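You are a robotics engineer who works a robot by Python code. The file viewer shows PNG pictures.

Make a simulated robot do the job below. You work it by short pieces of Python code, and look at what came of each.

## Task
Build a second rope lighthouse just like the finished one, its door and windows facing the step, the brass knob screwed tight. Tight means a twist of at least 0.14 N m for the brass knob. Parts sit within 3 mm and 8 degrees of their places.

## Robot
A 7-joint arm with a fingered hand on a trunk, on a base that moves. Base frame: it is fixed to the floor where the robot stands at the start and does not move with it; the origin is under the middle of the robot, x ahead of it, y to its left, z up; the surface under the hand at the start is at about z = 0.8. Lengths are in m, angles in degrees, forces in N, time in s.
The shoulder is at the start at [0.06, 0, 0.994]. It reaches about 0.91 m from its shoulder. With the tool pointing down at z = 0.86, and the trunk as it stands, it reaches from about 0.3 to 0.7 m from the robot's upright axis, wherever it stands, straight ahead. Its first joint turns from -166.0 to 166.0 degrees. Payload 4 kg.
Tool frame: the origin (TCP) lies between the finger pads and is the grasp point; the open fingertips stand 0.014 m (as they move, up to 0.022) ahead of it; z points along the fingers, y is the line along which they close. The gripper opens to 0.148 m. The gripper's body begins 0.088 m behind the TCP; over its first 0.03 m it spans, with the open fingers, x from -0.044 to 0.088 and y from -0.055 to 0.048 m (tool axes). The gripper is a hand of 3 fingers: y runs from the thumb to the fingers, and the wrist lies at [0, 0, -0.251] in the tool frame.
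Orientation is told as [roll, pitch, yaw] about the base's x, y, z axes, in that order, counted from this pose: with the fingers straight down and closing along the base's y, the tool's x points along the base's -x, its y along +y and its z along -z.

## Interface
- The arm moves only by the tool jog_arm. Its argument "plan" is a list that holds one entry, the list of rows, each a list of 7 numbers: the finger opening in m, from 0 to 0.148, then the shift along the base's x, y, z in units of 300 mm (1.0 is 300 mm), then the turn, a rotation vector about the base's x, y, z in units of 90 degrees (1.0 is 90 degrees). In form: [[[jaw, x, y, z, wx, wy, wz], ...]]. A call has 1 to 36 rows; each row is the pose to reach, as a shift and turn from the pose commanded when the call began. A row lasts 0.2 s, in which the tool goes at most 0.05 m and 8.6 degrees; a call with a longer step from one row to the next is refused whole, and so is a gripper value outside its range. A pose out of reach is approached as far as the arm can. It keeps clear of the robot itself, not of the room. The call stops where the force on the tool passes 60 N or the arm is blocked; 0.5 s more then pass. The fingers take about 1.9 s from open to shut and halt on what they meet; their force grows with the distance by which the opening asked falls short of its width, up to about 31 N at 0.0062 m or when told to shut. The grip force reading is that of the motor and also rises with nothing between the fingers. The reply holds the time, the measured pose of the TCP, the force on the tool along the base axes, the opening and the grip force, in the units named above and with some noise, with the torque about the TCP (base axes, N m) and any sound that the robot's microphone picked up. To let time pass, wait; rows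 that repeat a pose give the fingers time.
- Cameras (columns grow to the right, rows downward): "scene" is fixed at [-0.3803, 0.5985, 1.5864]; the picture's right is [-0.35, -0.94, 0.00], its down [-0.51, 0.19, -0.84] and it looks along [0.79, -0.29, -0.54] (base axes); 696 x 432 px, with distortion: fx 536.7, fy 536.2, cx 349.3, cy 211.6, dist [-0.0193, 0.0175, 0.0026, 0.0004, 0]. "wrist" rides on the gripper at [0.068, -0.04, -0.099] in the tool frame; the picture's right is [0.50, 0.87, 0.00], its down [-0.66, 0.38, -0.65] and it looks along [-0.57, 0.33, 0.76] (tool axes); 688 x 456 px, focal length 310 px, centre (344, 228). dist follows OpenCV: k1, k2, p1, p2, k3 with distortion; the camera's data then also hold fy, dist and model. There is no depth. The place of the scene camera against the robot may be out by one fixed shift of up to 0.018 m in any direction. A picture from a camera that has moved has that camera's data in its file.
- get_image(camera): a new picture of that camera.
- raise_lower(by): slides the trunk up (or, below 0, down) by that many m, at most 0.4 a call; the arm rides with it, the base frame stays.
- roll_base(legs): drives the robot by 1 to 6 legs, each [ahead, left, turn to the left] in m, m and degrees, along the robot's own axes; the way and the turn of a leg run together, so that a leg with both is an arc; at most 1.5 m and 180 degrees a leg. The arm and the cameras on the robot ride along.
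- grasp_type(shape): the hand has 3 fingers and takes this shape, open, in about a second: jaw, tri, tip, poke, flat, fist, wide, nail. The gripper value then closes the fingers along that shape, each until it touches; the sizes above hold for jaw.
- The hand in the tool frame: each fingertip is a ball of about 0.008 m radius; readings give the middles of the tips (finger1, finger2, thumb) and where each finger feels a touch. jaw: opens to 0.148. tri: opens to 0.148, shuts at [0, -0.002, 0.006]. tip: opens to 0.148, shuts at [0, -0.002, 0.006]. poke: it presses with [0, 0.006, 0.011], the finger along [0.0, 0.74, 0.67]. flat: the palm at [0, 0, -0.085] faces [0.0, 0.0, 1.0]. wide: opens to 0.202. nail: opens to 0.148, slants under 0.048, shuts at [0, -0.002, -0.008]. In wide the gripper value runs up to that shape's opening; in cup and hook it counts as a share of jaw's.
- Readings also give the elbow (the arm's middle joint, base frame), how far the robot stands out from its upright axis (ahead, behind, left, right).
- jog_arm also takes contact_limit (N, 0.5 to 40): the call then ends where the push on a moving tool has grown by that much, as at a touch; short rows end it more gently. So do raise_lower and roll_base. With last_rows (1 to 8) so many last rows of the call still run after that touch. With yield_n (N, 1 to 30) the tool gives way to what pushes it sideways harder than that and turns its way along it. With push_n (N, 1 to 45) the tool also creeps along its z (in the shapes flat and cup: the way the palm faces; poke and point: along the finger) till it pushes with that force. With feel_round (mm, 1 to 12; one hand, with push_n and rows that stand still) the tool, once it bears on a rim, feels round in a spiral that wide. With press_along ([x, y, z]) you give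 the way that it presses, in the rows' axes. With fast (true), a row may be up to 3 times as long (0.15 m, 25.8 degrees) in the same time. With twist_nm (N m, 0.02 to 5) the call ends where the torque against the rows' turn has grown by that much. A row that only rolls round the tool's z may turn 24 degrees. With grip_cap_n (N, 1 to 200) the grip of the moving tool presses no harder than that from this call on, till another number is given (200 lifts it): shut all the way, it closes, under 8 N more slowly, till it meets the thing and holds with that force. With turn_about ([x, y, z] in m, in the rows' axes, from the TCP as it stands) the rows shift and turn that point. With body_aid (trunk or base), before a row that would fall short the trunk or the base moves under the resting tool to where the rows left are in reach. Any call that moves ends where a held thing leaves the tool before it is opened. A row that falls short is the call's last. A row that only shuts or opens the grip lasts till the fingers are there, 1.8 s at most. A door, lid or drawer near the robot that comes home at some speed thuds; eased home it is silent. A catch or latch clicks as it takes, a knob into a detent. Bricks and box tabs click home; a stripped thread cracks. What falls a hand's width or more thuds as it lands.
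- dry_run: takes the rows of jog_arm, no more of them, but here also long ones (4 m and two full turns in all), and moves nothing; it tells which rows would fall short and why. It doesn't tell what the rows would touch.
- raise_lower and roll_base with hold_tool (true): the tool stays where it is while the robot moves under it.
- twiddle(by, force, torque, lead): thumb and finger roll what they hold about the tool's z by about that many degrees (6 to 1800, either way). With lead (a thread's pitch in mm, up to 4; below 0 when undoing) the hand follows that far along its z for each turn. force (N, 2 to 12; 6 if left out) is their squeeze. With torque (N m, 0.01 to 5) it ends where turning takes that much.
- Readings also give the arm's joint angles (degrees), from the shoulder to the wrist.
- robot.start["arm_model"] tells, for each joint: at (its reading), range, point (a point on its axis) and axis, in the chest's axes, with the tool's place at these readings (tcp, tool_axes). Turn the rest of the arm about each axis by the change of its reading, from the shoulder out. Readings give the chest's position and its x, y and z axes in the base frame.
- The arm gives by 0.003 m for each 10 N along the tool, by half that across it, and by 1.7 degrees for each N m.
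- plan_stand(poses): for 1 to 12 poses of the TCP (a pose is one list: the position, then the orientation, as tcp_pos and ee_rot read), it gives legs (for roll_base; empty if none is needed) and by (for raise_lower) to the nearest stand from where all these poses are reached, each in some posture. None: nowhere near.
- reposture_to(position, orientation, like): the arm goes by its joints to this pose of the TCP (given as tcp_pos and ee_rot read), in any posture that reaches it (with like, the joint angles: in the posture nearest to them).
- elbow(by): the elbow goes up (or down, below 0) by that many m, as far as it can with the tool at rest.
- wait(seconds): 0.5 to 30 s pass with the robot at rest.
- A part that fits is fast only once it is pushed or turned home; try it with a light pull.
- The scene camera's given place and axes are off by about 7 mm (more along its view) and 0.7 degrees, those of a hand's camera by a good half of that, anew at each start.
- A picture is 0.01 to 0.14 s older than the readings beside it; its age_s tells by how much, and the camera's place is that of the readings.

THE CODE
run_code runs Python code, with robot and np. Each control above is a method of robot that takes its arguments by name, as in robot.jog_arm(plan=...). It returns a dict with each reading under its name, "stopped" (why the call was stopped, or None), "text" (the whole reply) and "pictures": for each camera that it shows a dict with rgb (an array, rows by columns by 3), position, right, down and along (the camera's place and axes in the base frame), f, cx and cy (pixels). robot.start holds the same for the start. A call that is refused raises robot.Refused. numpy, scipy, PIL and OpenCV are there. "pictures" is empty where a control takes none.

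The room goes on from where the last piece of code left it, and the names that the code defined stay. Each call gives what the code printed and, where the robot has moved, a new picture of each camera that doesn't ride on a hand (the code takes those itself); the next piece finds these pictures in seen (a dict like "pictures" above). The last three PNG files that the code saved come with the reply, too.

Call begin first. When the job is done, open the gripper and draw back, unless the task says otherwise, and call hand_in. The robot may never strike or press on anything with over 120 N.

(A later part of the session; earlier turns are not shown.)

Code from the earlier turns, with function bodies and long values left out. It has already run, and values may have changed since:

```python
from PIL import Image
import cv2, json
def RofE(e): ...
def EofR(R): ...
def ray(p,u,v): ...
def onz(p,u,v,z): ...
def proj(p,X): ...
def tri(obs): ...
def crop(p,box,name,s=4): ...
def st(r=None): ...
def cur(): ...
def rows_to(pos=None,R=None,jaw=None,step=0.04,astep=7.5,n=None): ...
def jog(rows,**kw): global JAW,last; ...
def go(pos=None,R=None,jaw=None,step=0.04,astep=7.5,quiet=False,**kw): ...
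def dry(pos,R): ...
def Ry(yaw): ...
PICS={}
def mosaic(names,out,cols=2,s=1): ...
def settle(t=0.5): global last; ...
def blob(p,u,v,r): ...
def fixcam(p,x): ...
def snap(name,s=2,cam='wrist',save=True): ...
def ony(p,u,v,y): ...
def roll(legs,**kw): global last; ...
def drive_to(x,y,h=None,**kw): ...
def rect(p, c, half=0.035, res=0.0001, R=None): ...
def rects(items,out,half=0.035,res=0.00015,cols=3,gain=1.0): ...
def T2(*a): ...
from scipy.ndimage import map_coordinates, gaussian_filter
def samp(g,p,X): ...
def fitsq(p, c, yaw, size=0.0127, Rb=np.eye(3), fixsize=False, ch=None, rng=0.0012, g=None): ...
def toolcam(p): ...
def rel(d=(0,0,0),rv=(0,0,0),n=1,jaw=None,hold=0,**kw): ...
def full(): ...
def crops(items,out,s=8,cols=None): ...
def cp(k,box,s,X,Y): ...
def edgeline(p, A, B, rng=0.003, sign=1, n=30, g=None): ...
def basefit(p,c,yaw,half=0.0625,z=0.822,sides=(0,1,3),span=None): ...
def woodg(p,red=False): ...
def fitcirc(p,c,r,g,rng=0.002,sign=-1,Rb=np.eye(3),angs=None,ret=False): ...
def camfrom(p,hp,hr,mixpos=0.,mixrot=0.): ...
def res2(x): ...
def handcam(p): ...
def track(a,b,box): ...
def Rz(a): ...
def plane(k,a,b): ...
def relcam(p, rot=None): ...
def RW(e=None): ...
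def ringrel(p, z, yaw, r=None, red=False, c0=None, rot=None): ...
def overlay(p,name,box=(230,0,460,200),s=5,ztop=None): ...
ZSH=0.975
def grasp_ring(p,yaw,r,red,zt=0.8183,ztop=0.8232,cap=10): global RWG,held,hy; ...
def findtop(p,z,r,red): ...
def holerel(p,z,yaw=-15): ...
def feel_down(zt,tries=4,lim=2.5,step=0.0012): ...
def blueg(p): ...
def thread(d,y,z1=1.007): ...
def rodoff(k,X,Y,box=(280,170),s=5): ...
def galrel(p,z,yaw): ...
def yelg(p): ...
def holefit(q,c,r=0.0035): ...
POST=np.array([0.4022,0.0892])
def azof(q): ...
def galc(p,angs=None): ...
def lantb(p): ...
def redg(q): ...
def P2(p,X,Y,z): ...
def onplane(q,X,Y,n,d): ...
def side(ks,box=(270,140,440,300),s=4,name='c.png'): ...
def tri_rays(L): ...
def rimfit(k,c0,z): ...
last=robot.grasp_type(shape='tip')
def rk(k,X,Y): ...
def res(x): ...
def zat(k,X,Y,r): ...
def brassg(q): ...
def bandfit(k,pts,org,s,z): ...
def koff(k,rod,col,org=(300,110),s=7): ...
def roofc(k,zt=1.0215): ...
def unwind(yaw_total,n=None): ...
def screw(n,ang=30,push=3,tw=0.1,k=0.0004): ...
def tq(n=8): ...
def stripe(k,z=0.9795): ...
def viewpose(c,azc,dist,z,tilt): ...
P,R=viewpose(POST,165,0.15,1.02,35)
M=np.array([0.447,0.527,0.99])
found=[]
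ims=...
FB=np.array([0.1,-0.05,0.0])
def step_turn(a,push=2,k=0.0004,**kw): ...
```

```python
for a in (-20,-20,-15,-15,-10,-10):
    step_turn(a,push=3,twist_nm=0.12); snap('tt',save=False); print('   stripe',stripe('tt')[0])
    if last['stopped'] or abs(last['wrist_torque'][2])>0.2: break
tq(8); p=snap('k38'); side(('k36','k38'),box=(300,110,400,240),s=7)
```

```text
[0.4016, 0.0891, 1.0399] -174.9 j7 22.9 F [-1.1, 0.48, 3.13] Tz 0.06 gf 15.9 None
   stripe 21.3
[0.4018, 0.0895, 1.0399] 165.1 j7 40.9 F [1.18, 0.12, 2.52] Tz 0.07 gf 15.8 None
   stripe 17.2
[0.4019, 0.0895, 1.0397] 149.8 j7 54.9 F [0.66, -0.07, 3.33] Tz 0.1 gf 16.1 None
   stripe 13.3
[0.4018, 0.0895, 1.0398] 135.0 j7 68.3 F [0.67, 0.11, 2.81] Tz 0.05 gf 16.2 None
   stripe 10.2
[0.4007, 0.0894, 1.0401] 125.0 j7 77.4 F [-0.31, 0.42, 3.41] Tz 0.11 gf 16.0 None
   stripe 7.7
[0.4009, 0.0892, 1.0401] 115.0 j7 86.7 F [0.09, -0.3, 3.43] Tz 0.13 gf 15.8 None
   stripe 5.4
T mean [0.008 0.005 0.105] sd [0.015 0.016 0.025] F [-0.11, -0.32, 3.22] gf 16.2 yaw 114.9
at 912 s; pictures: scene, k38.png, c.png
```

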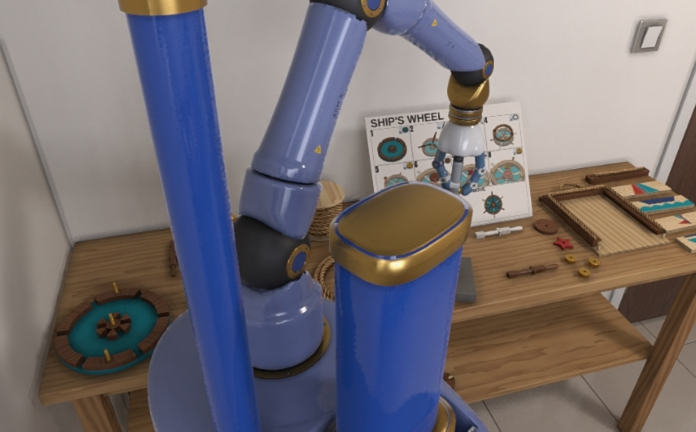

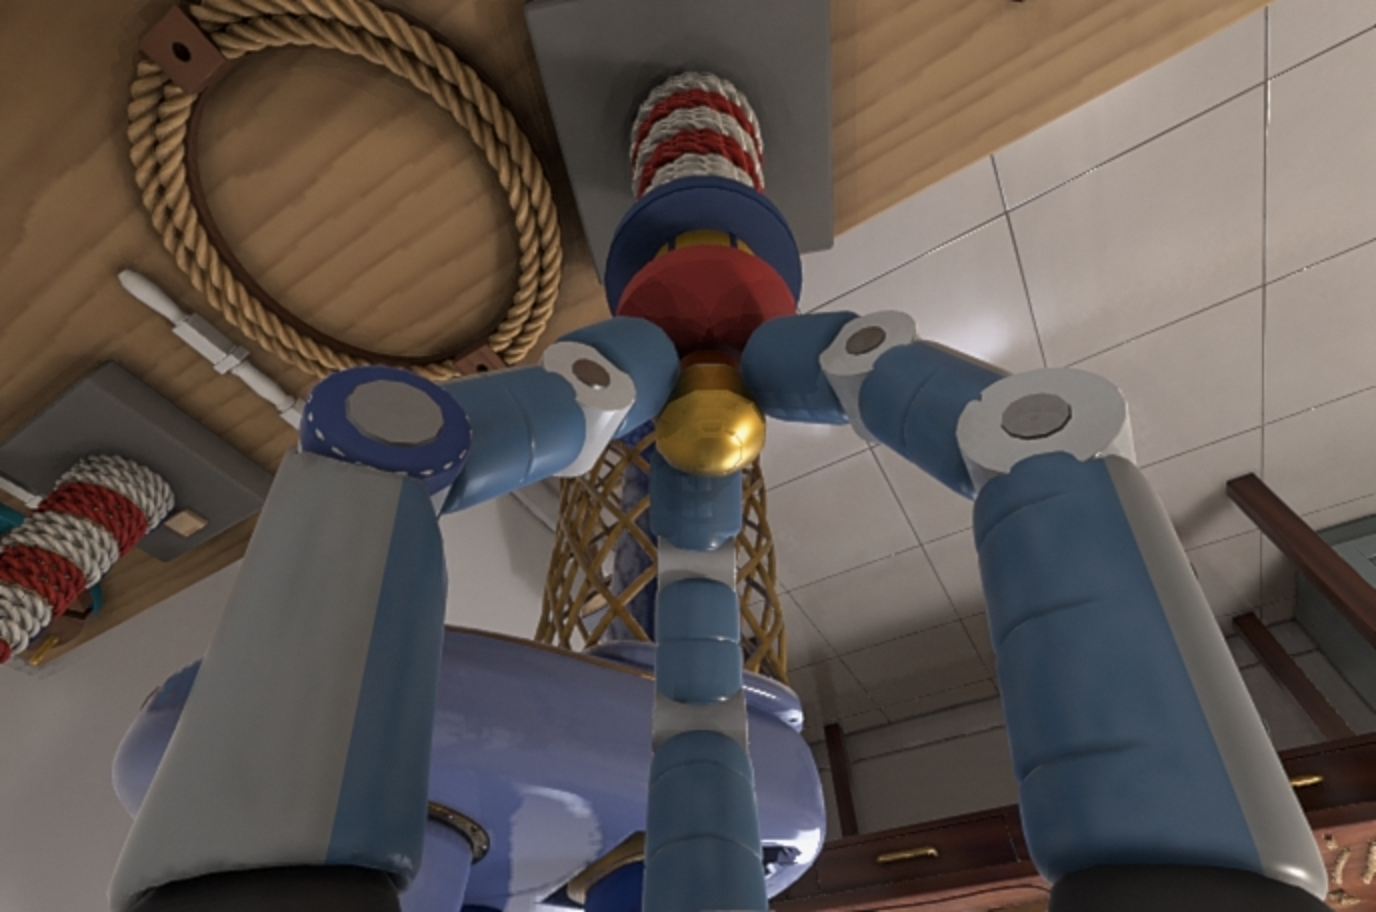

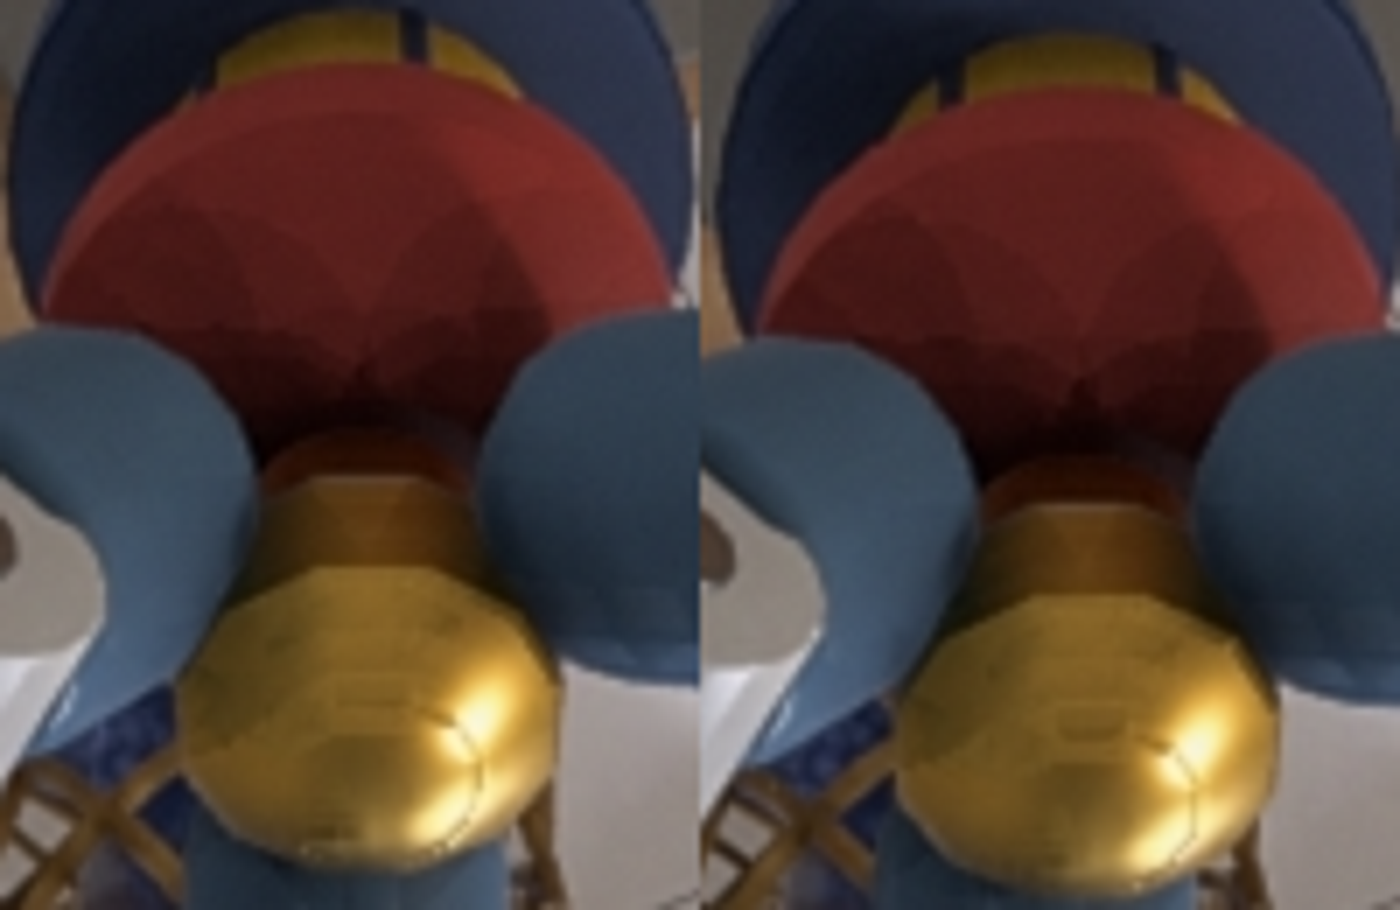

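```python
def basefit(k,yaws=np.arange(-45,15,1.0),ret=False):
    pp=PICS[k]; q=relcam(pp); T=np.array(pp['state']['tcp_pos']); a=q['rgb'].astype(float)
    g=gaussian_filter((a[...,0]-a[...,2])/(a.sum(-1)+20),0.7)   # slate ~0, wood >0
    cam=q['position']+T
    def score(x):
        s=[]
        for i in range(4):
            an=np.radians(x[2]+90*i); n=np.array([np.cos(an),np.sin(an),0]); t=np.array([-n[1],n[0],0])
            c=np.array([x[0],x[1],0])+n*0.0625
            z=0.80 if (cam-c)@n>0 else 0.824
            Pm=c+np.outer(np.linspace(-0.055,0.055,30),t)+[0,0,z]-T
            uv=proj(q,Pm); ok=(uv[:,1]>3)&(uv[:,1]<150)&(abs(uv[:,0]-349)>30+uv[:,1]*0.16)
            if ok.sum(): s+=list(np.clip(samp(g,q,Pm[ok]+n*0.0012)-samp(g,q,Pm[ok]-n*0.0012),0,0.1))
        return -np.sum(s)
    best=min(((score([POST[0]+dx,POST[1]+dy,y]),dx,dy,y) for y in yaws for dx in (-0.004,-0.002,0,0.002,0.004) for dy in (-0.004,-0.002,0,0.002,0.004)))
    from scipy.optimize import minimize
    r=minimize(lambda x:score([POST[0]+x[0]/1e3,POST[1]+x[1]/1e3,x[2]]),[best[1]*1e3+.01,best[2]*1e3+.01,best[3]],method='Nelder-Mead',options={'initial_simplex':np.array([best[1]*1e3,best[2]*1e3,best[3]])+np.r_[np.zeros((1,3)),np.eye(3)]})
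    return np.round(r.x,1),round(-r.fun,2)
for k in ('k10','k16','k19','k25','k27','k29','k31','k33','L135','L15','k34','k36','k37','k38'): print(k,PICS[k]['state']['ee_rot'][2],basefit(k),stripe(k)[0])
side(('k34','k36','k37','k38'),box=(230,0,470,200),s=2)
```

```text
k10 -22.1 (array([ -1.2,   0.1, -15. ]), np.float64(4.88)) 15.2
k16 -112.2 (array([  0.9,   1.5, -15.1]), np.float64(4.91)) 17.4
k19 98.0 (array([  0.2,  -2. , -14.9]), np.float64(5.34)) 14.9
k25 -13.5 (array([ -1.3,  -1.1, -14.7]), np.float64(5.8)) 16.0
k27 16.4 (array([ -1. ,  -1.1, -15. ]), np.float64(5.52)) 13.8
k29 -13.5 (array([ -1.4,   0.6, -14.8]), np.float64(5.69)) 13.4
k31 -133.4 (array([  0.5,   1. , -15.2]), np.float64(4.97)) 10.7
k33 -140.1 (array([  2. ,   0.7, -15.2]), np.float64(4.84)) 9.9
L135 -135.1 (array([  2. ,  -0.7, -14.9]), np.float64(5.44)) 11.3
L15 -15.0 (array([  0.5,  -1. , -15.3]), np.float64(5.6)) 9.5
k34 115.1 (array([ -0.3,  -1.6, -14.8]), np.float64(5.17)) 8.6
k36 115.1 (array([  1. ,  -2.1, -15.3]), np.float64(5.09)) 8.4
k37 -155.4 (array([ 1.9,  0.6, -6.9]), np.float64(5.07)) 21.7
k38 114.9 (array([  2.5,  -3.8, -25.8]), np.float64(4.78)) 57.0
at 912 s; pictures: c.png
```

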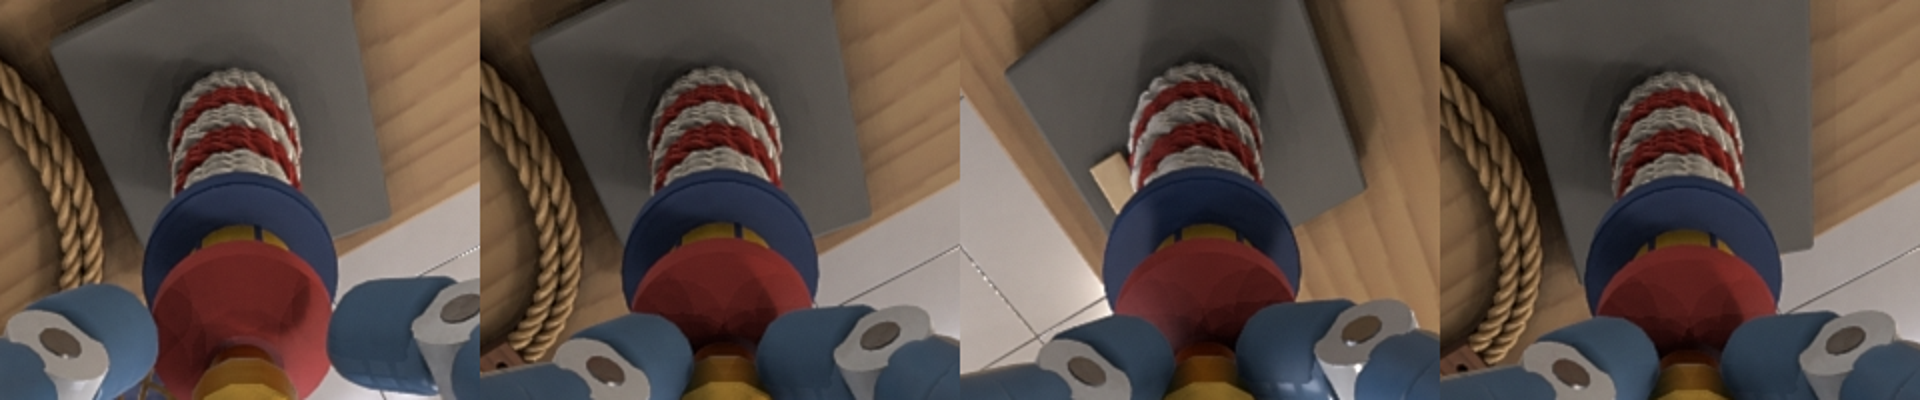

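```python
print('tt',basefit('tt'),stripe('tt')[0])
tq(8); snap('k39',save=False); print('k39',basefit('k39'),stripe('k39')[0]); print(last['text'])
side(('tt','k38','k39'),box=(230,0,470,240),s=3)
```

```text
tt (array([ -0.7,  -2.4, -18.3]), np.float64(5.02)) 5.4
T mean [ 0.006 -0.011 -0.004] sd [0.021 0.018 0.019] F [-0.07, 0.24, 3.47] gf 15.7 yaw 114.8
k39 (array([ -1.8,  -2.3, -25.8]), np.float64(4.76)) 57.3
clock: 916.2
tcp_pos: [0.4006, 0.0893, 1.0398]
ee_rot: [-0.1, 0.4, 114.8]
contact_force: [0.1, 0.4, 3.2]
mean force: [-0.07, 0.24, 3.47]
wrist_torque: [0.0, -0.04, -0.03]
opening: 0.0179
grasp_force: 15.7
shape: tip
fingertips: [[0.0145, 0.0089, 0.0054], [-0.0137, 0.0084, 0.0047], [0.0006, -0.0145, 0.0046]]
touch: [[0.0101, 0.0072, 0.0051], [-0.01, 0.0062, 0.0051], [0.0009, -0.0085, 0.0051]]
joint angles: [80.3, 24.2, -11.1, 100.0, 5.5, 55.9, 86.8]
elbow: [0.2914, 0.3602, 1.4392]
trunk travel left (down, up): [-0.583, 0.007]
robot x, y, heading: [0.1479, 0.4766, 24.9]
stands out: [0.261, 0.306, 0.331, 0.554]
chest position: [0.1455, 0.4788, 1.1475]
chest axes: [[0.9053, 0.4248, 0.0001], [-0.4248, 0.9053, -0.0001], [-0.0001, 0.0001, 1.0]]
at 916 s; pictures: scene
```

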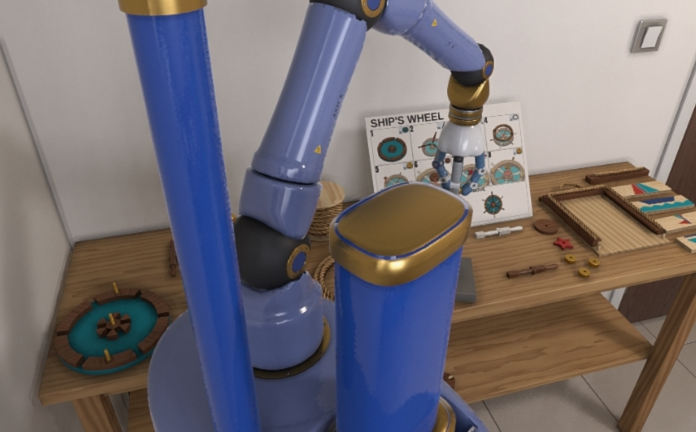

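```python
rel((0,0,0),n=1,jaw=0.036,hold=1); rel((0,0,0.0025),n=1,hold=1); settle(); st(); snap('k40',save=False)
print(basefit('k40'),stripe('k40')[0])
side(('k35','k40'),box=(300,110,400,240),s=7)
```

```text
t 919.0 pos [0.4019, 0.09, 1.0414] rot [-0.1, 0.4, 114.9] F [0.1, 0.2, 0.8] T [-0.03, 0.02, -0.04] open 0.0363 gf 0.0 stop None
(array([  2.4,  -3.8, -25.7]), np.float64(4.8)) 57.2
at 919 s; pictures: scene, c.png
```

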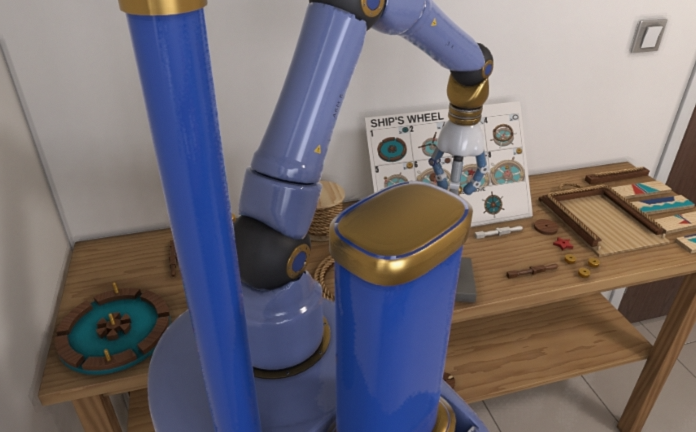

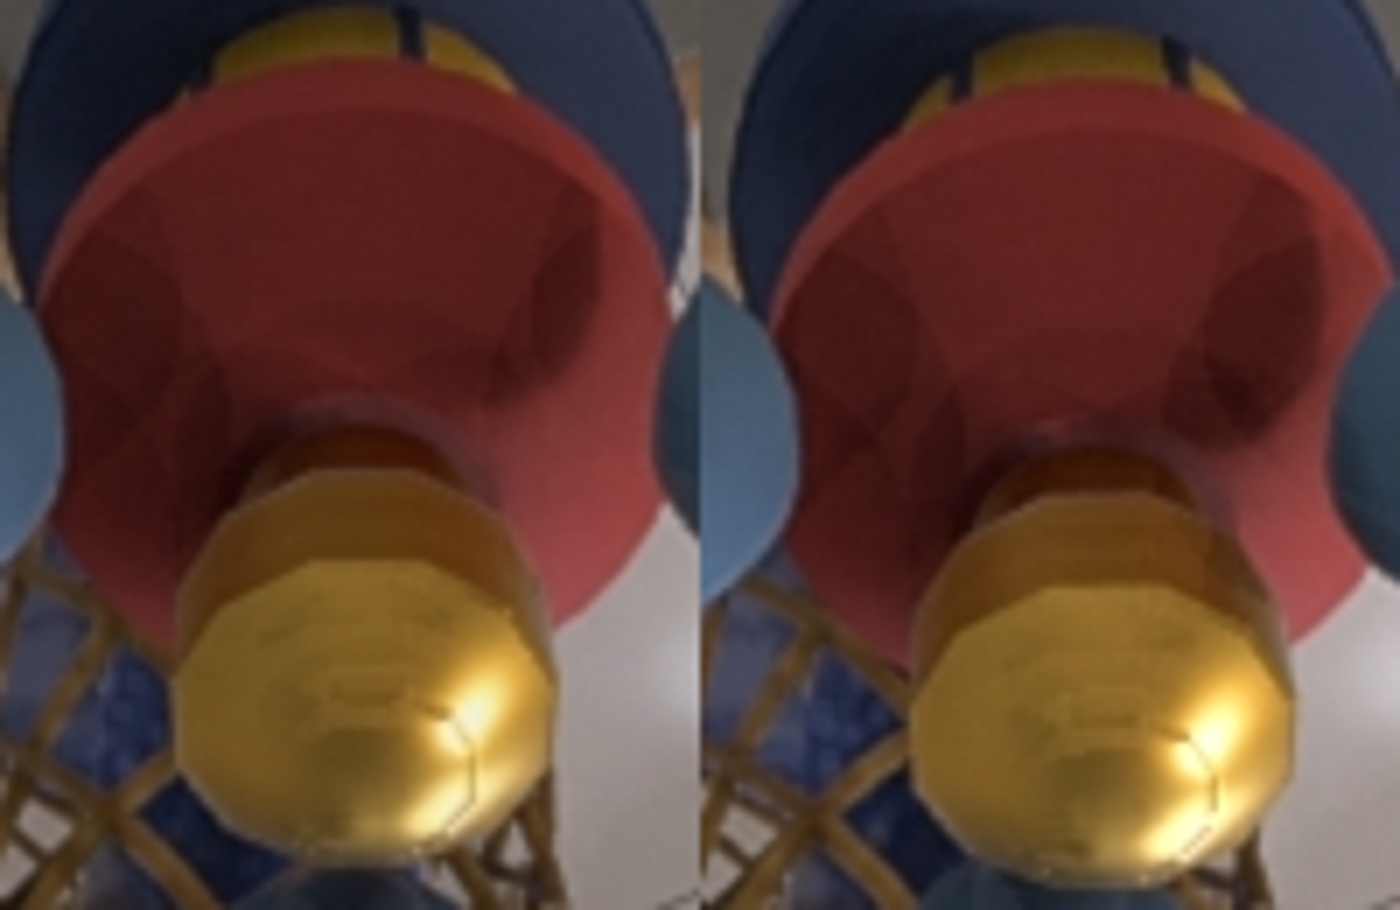

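```python
rel((-0.0022,-0.0008,0.0008),n=2,hold=2); settle(); st(); snap('k41',save=False)
side(('k29','k41'),box=(300,110,400,240),s=7)
```

```text
t 920.4 pos [0.4007, 0.0902, 1.0423] rot [-0.1, 0.4, 114.9] F [-0.5, 0.5, -0.9] T [-0.02, -0.02, 0.0] open 0.0363 gf 0.0 stop None
at 920 s; pictures: scene, c.png
```

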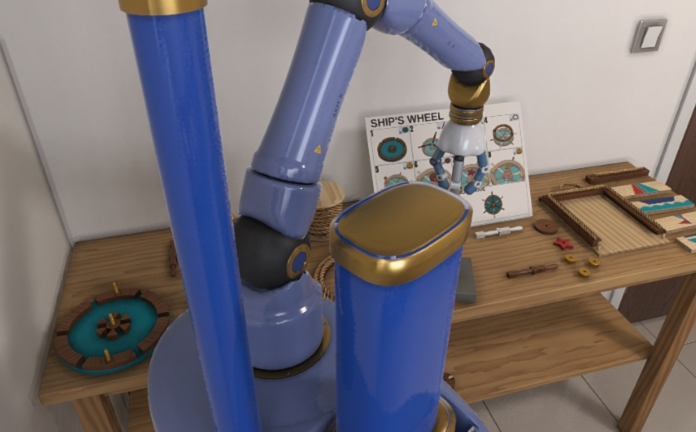

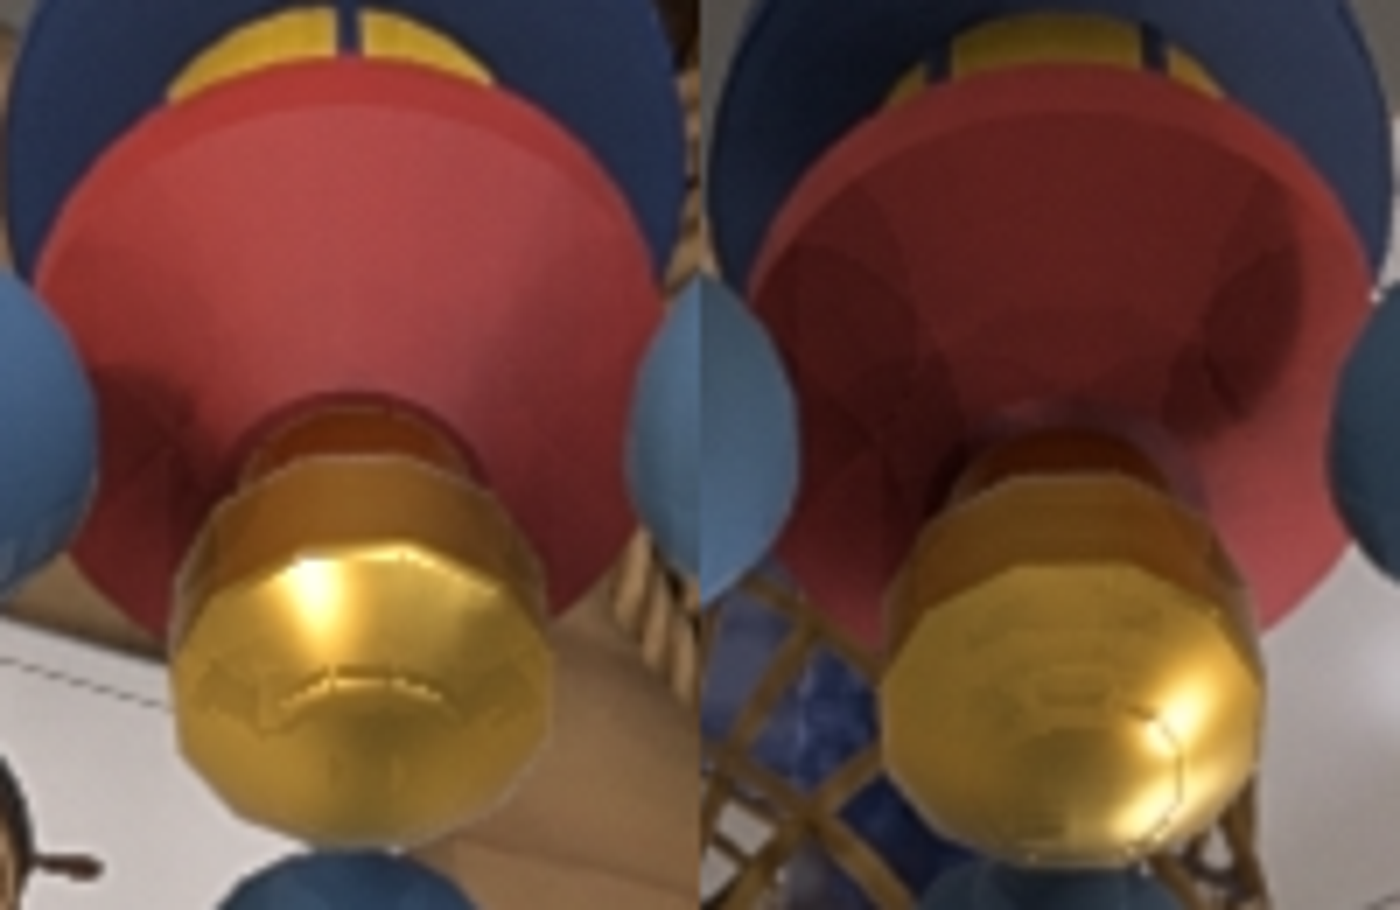

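```python
rel((-0.0008,0.0001,0),n=1,hold=1)
rel((0,0,0),n=1,jaw=0.0,hold=5,grip_cap_n=12); settle(); st(); print(last['mean force'],last.get('touch'))
ks=[]
for i,a in enumerate((10,10,20,20,30,30,30,30,30)):
    step_turn(a,push=3,twist_nm=0.25); snap('U%d'%i,save=False); ks.append('U%d'%i)
    if last['stopped'] or abs(last['wrist_torque'][2])>0.3: break
settle()
for k in ks: b=basefit(k,np.arange(-36,0,1.5)); s=stripe(k)[0]; print(k,b,s,round((s-b[0][2])%60,1))
p=snap('k42')
```

```text
t 923.4 pos [0.4016, 0.0887, 1.0416] rot [-0.1, 0.4, 114.9] F [0.2, -0.1, -0.5] T [-0.03, -0.03, 0.0] open 0.0178 gf 9.1 stop None
[0.59, 0.0, -0.28] [[0.0099, 0.0055, 0.0063], [-0.0081, 0.0049, 0.0051], [0.0015, -0.011, 0.0052]]
[0.4001, 0.0881, 1.0403] 124.5 j7 77.4 F [2.69, -0.7, 3.18] Tz -0.09 gf 12.4 None
[0.4001, 0.0881, 1.0403] 134.5 j7 68.1 F [0.56, 1.05, 3.01] Tz -0.1 gf 11.3 None
[0.3998, 0.0883, 1.0404] 154.6 j7 49.3 F [-0.29, 0.96, 3.28] Tz -0.06 gf 12.6 None
[0.3993, 0.0894, 1.0425] 174.7 j7 30.7 F [-1.83, 0.46, 2.96] Tz -0.03 gf 11.9 None
[0.3992, 0.0897, 1.0403] -155.1 j7 2.2 F [0.01, -1.97, 3.21] Tz -0.05 gf 12.4 None
[0.3986, 0.0885, 1.0417] -125.4 j7 -25.3 F [-1.5, -1.96, 2.92] Tz -0.04 gf 12.2 None
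[0.3979, 0.086, 1.042] -95.3 j7 -53.5 F [0.68, -2.83, 2.76] Tz -0.04 gf 12.0 None
[0.4001, 0.0874, 1.0417] -65.4 j7 -81.3 F [1.94, -1.07, 3.61] Tz -0.04 gf 11.9 None
[0.4001, 0.0872, 1.0412] -35.2 j7 -108.8 F [2.14, -0.12, 2.46] Tz -0.03 gf 11.5 None
U0 (array([  0.7,  -3.2, -25.8]), np.float64(4.81)) 57.0 22.8
U1 (array([  0.1,  -2.9, -25.4]), np.float64(4.64)) 58.3 23.7
U2 (array([ -0.3,  -2.3, -26. ]), np.float64(5.08)) 59.8 25.8
U3 (array([ -1. ,  -1.3, -25.8]), np.float64(5.3)) 2.8 28.6
U4 (array([  0.5,   1.8, -26.3]), np.float64(4.44)) 3.1 29.4
U5 (array([ -1.7,  -0. , -25.8]), np.float64(4.81)) 3.7 29.5
U6 (array([ -2.7,  -1.7, -25.8]), np.float64(5.5)) 3.4 29.2
U7 (array([ -2.4,   1.4, -26. ]), np.float64(5.29)) 3.4 29.4
U8 (array([ -2.6,   1.3, -26.1]), np.float64(5.54)) 3.2 29.3
at 937 s; pictures: scene, k42.png
```

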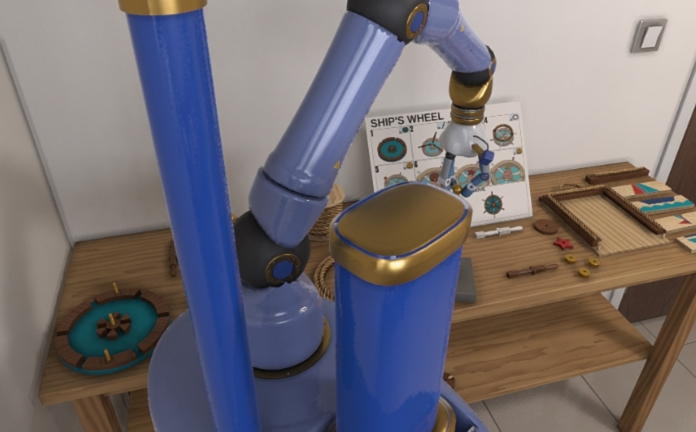

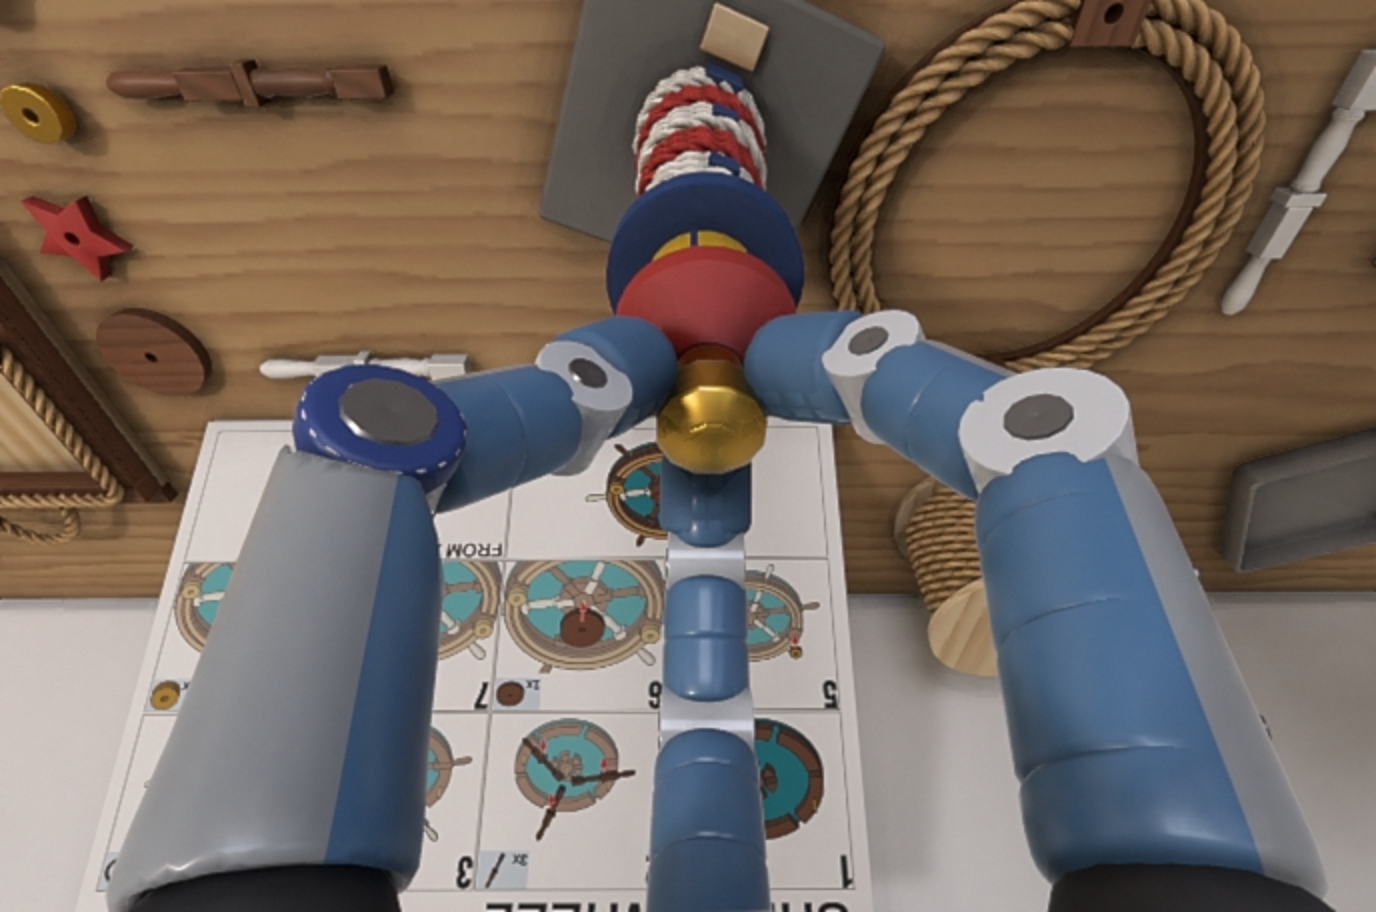

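```python
rel((0,0,0),n=1,jaw=0.078,hold=2); st()
POST2=np.array([0.4005,0.0888])
go((*POST2,1.02),Ry(-35),step=0.005,contact_limit=3); settle(); p=snap('G0',save=False); T=np.array(last['tcp_pos'])
g=galc(p,angs=np.r_[np.arange(70,115,3),np.arange(-115,-70,3)]); print(g)
go((*POST2,0.9785),Ry(-35),step=0.003,contact_limit=2.5); settle(); st(); print(last['fingertips'],last.get('touch'))
p=snap('G1'); print(galc(p,angs=np.r_[np.arange(60,115,3),np.arange(-115,-60,3)]))
```

```text
t 939.2 pos [0.3993, 0.0881, 1.0389] rot [-0.2, 0.2, -35.1] F [0.0, 0.1, -0.4] T [-0.02, 0.01, 0.02] open 0.0774 gf 0.0 stop None
t 940.4 pos [0.3997, 0.0889, 1.0211] rot [0.0, -0.2, -35.2] F [0.2, -0.4, -0.7] T [-0.04, 0.02, 0.02] open 0.0774 gf 0.1 stop None
(array([-0.00137941,  0.00118031, -0.0446    ]), np.float64(0.026715452243825977), 8.665367590483031e-05)
t 944.4 pos [0.4013, 0.0881, 0.9786] rot [0.5, -0.2, -35.1] F [-0.5, 0.6, 0.1] T [-0.02, 0.01, -0.02] open 0.0774 gf 0.0 stop None
t 944.9 pos [0.4014, 0.0881, 0.9787] rot [0.5, -0.2, -35.1] F [0.2, 0.4, 1.1] T [0.0, 0.01, 0.02] open 0.0774 gf 0.0 stop None
[[0.04, 0.0227, 0.0055], [-0.0398, 0.0225, 0.0063], [0.0, -0.0473, 0.006]] None
(array([-0.00221062,  0.00176313, -0.0022    ]), np.float64(0.02684901759768226), 9.312328671792422e-05)
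at 945 s; pictures: scene, G1.png
```

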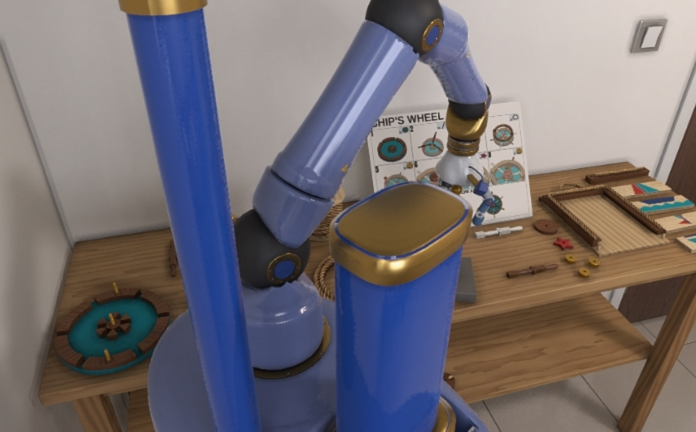

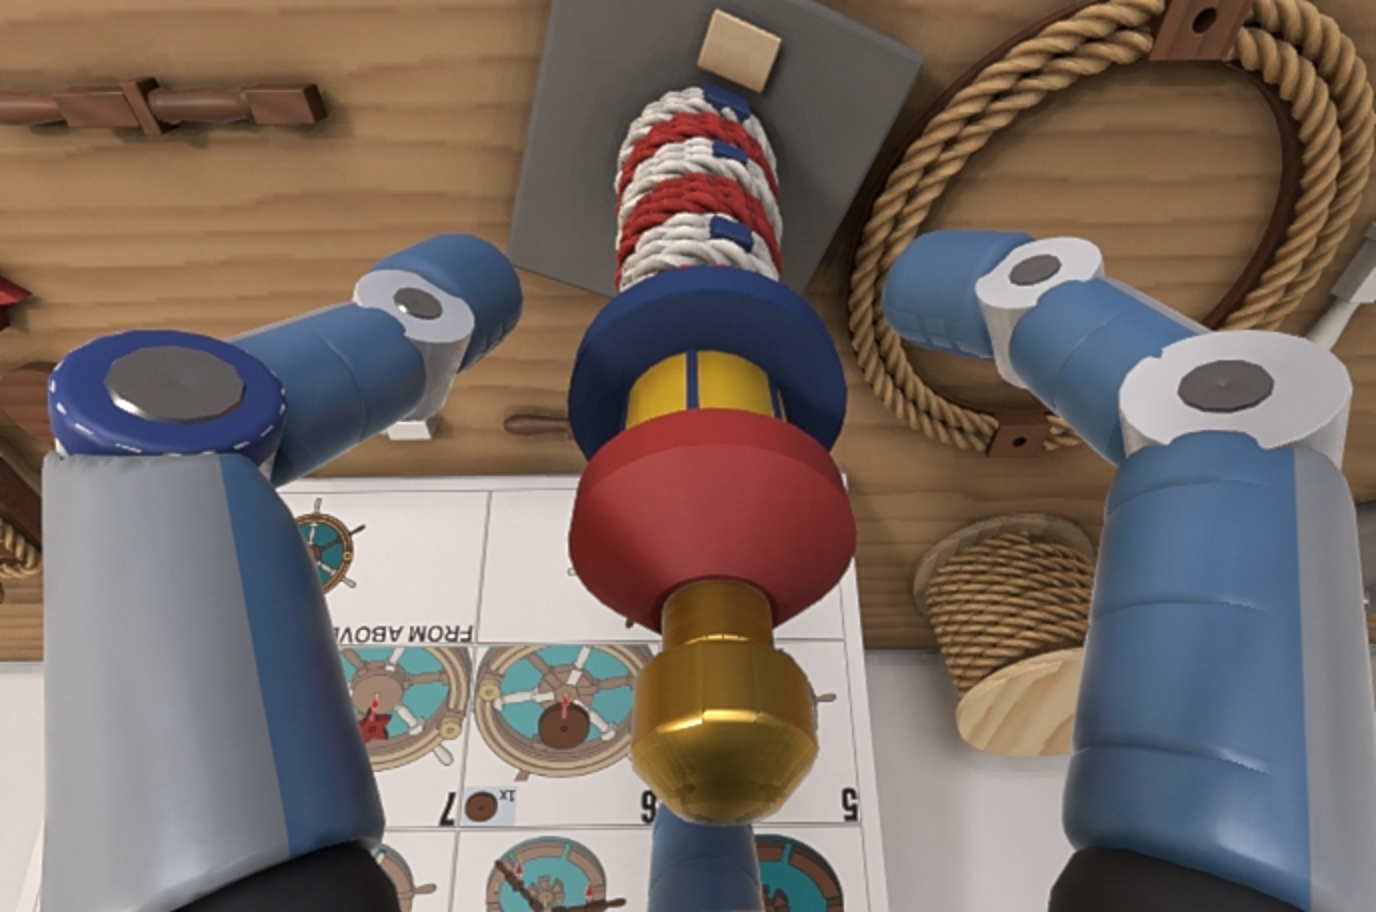

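```python
rel((0,0.0006,0),n=1,jaw=0.062,hold=1)
rel((0,0,0),n=1,jaw=0.0,hold=6,grip_cap_n=5); settle(); st(); print(last['mean force'],last.get('touch')); snap('G2',save=False)
rel((0,0,0),rv=(0,0,7),n=4,hold=2,twist_nm=0.08); settle(); st(); print(last['mean force']); snap('G3',save=False)
for k in ('G1','G2','G3'): b=basefit(k,np.arange(-32,-18,1.5)); s=stripe(k,0.982)[0]; print(k,b,s,round((s-b[0][2])%60,1))
side(('G2','G3'),box=(260,0,450,300),s=3)
```

```text
t 948.9 pos [0.4016, 0.0871, 0.9788] rot [0.5, -0.2, -35.1] F [-1.2, 0.1, -0.3] T [-0.02, 0.01, 0.04] open 0.0484 gf 5.2 stop None
[-0.98, -0.68, 0.08] [[0.0231, 0.0139, 0.0063], [-0.0216, 0.0144, 0.006], [-0.0002, -0.0265, 0.0058]]
t 950.5 pos [0.4006, 0.0868, 0.9777] rot [0.4, -0.1, -31.5] F [-0.2, -1.3, 0.3] T [-0.01, 0.01, -0.06] open 0.0495 gf 5.0 stop None
[-0.48, -0.23, 0.33]
G1 (array([ -3.6,   1.1, -26.1]), np.float64(6.14)) 3.2 29.3
G2 (array([ -1.9,  -0.9, -25.8]), np.float64(5.55)) 3.2 29.0
G3 (array([ -3.5,  -0.9, -26.2]), np.float64(5.74)) 5.4 31.6
at 950 s; pictures: scene, c.png
```

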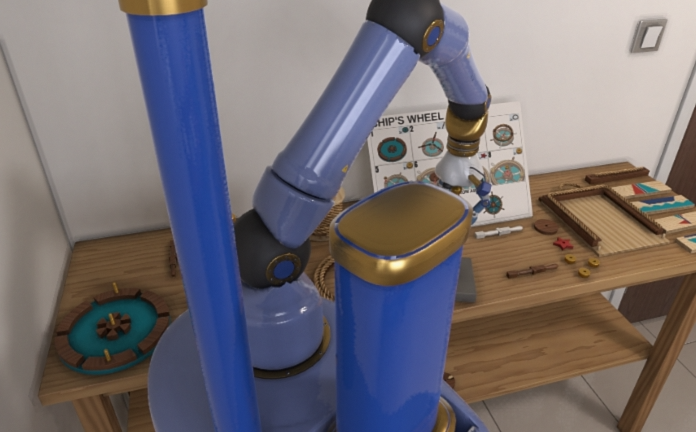

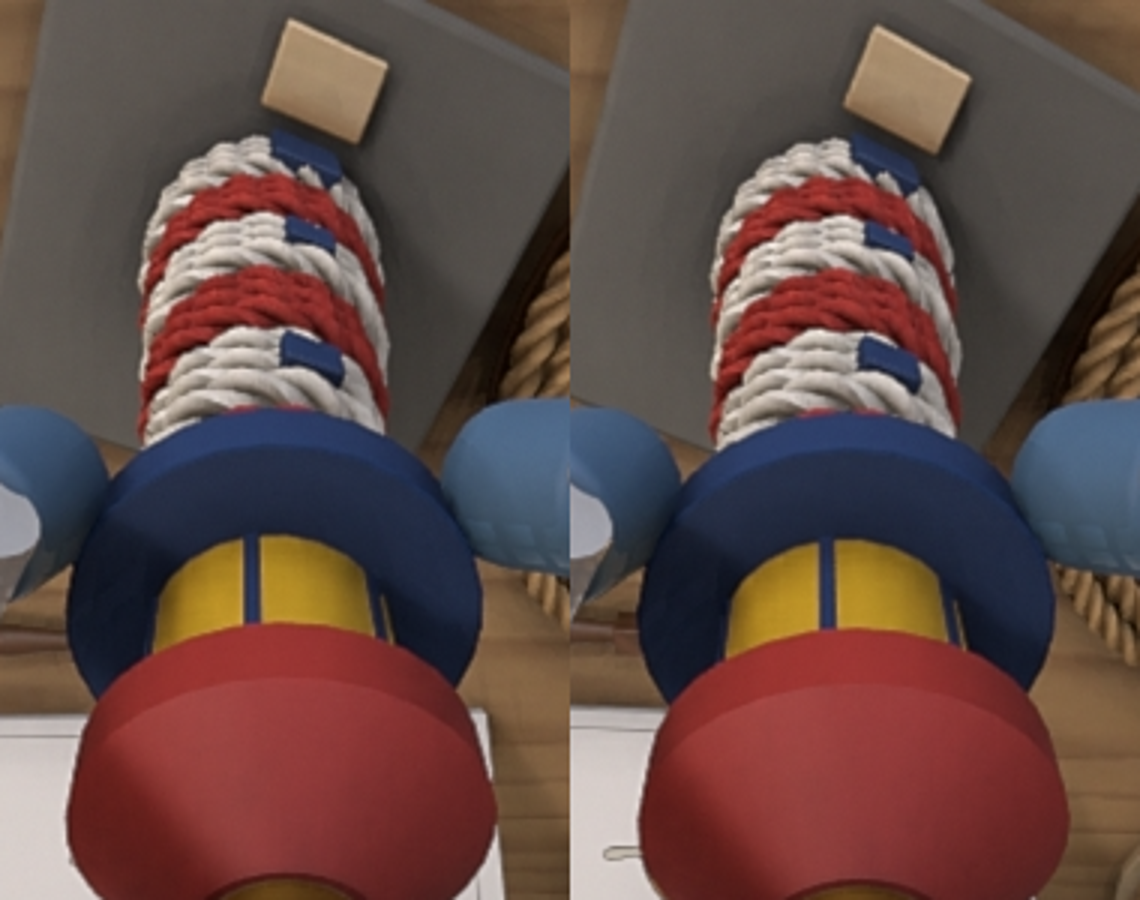

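```python
m=tq(6)
if abs(m[2])<0.07:
    rel((0,0,0),rv=(0,0,4.5),n=3,hold=2,twist_nm=0.12); print(last['stopped']); tq(4); snap('G4',save=False)
    k='G4'; b=basefit(k,np.arange(-32,-18,1.5)); s=stripe(k,0.982)[0]; print(k,b,s,round((s-b[0][2])%60,1))
    side(('G3','G4'),box=(260,0,450,300),s=3)
```

```text
T mean [-0.03   0.015 -0.09 ] sd [0.019 0.015 0.019] F [-0.06, -0.24, 0.37] gf 5.2 yaw -31.5
at 954 s; pictures: scene
```

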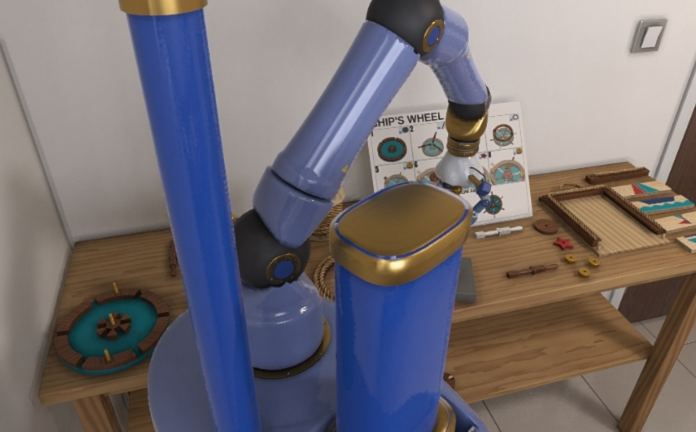

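```python
rel((0,0,0),n=1,jaw=0.075,hold=2); settle(); st(); snap('G5',save=False)
k='G5'; b=basefit(k,np.arange(-32,-18,1.5)); s=stripe(k,0.982)[0]; print(k,b,s,round((s-b[0][2])%60,1))
side(('G3','G5'),box=(270,100,450,420),s=4)
```

```text
t 955.9 pos [0.4006, 0.0869, 0.9778] rot [0.3, -0.1, -31.3] F [0.6, -0.1, 0.2] T [0.0, 0.01, 0.0] open 0.0733 gf 0.0 stop None
G5 (array([ -3.7,  -1. , -26. ]), np.float64(6.18)) 4.8 30.8
at 956 s; pictures: scene, c.png
```

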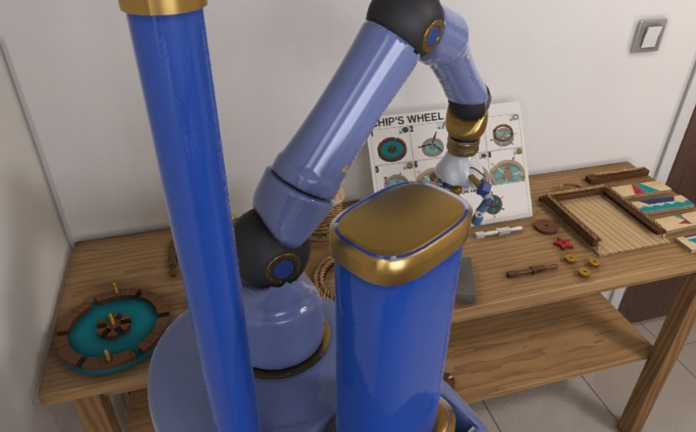

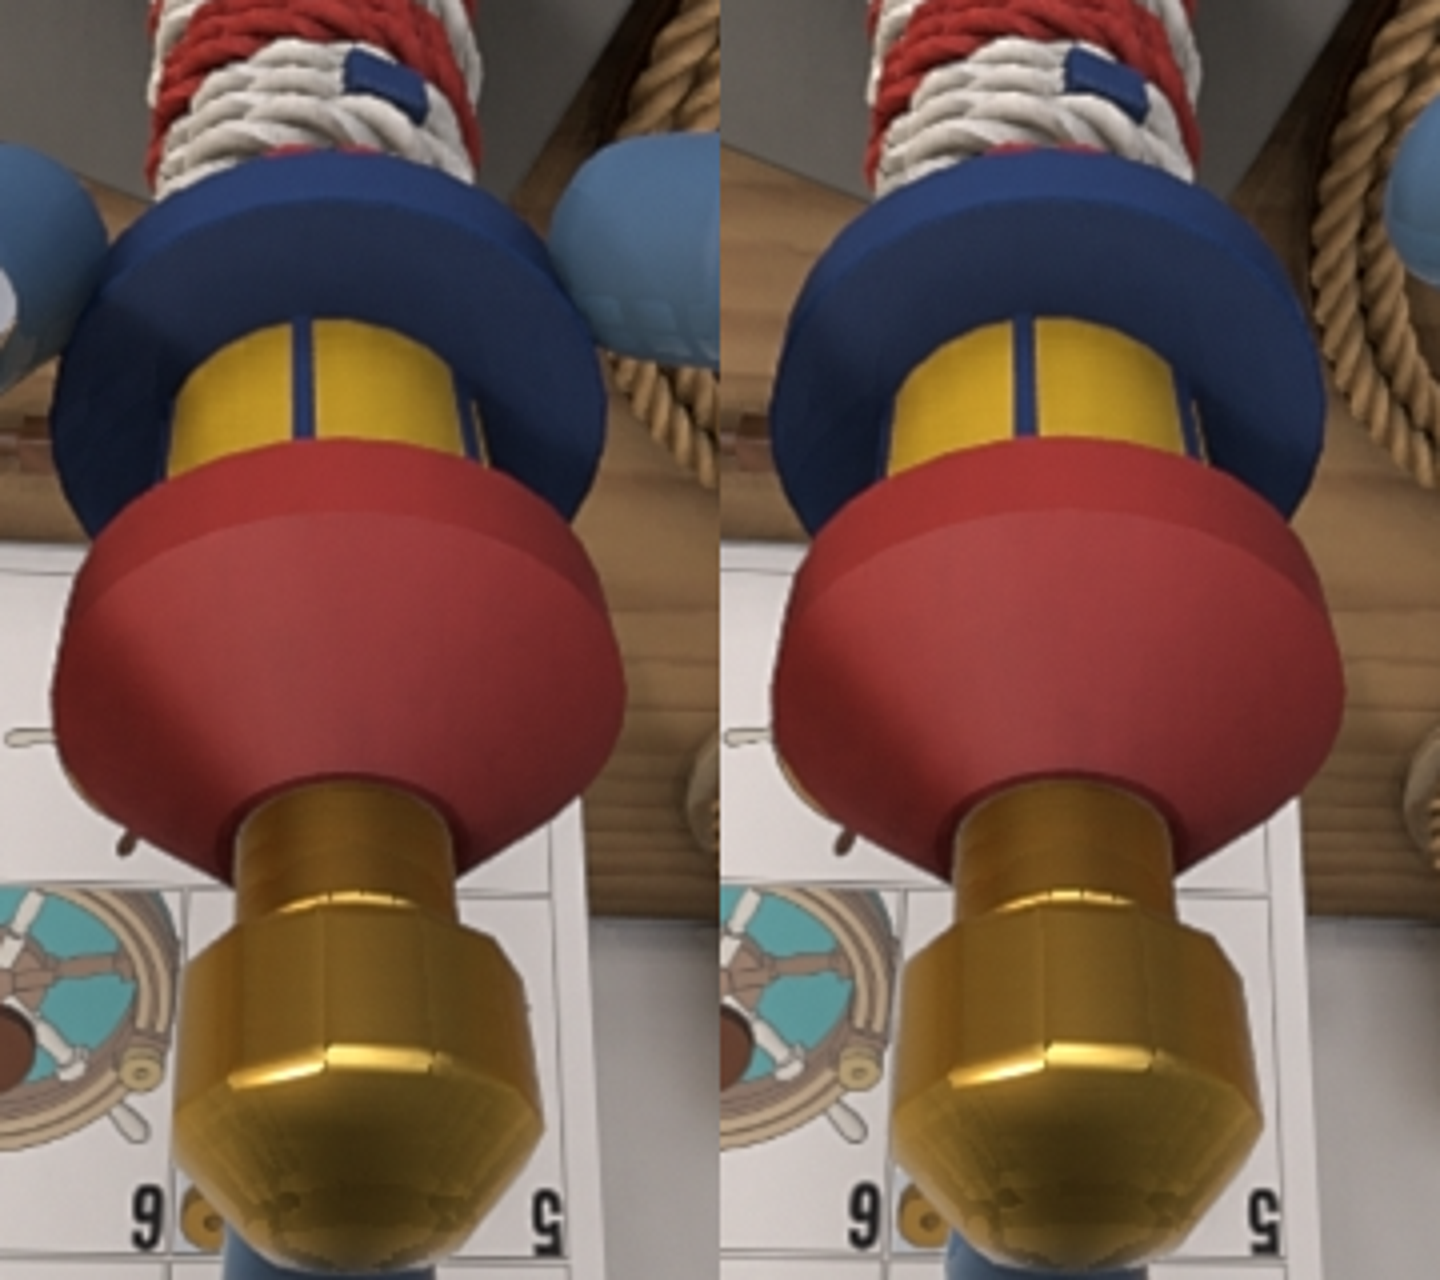

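```python
ks=['z0','z1','z2','a0','a1','a2','b0','b1','b2','b3','b4','d0','d1','d2','d3']
ims=[]
for k in ks:
    im=np.array(Image.fromarray(PICS[k]['rgb']).crop((260,70,440,280)).resize((324,378),Image.BICUBIC)); cv2.putText(im,k,(5,18),0,0.6,(0,255,255),2); ims.append(im)
Image.fromarray(np.vstack([np.hstack(ims[i:i+5]) for i in range(0,15,5)])).save('c.png'); print(ZSH)
```

```text
0.975
at 956 s; pictures: c.png
```

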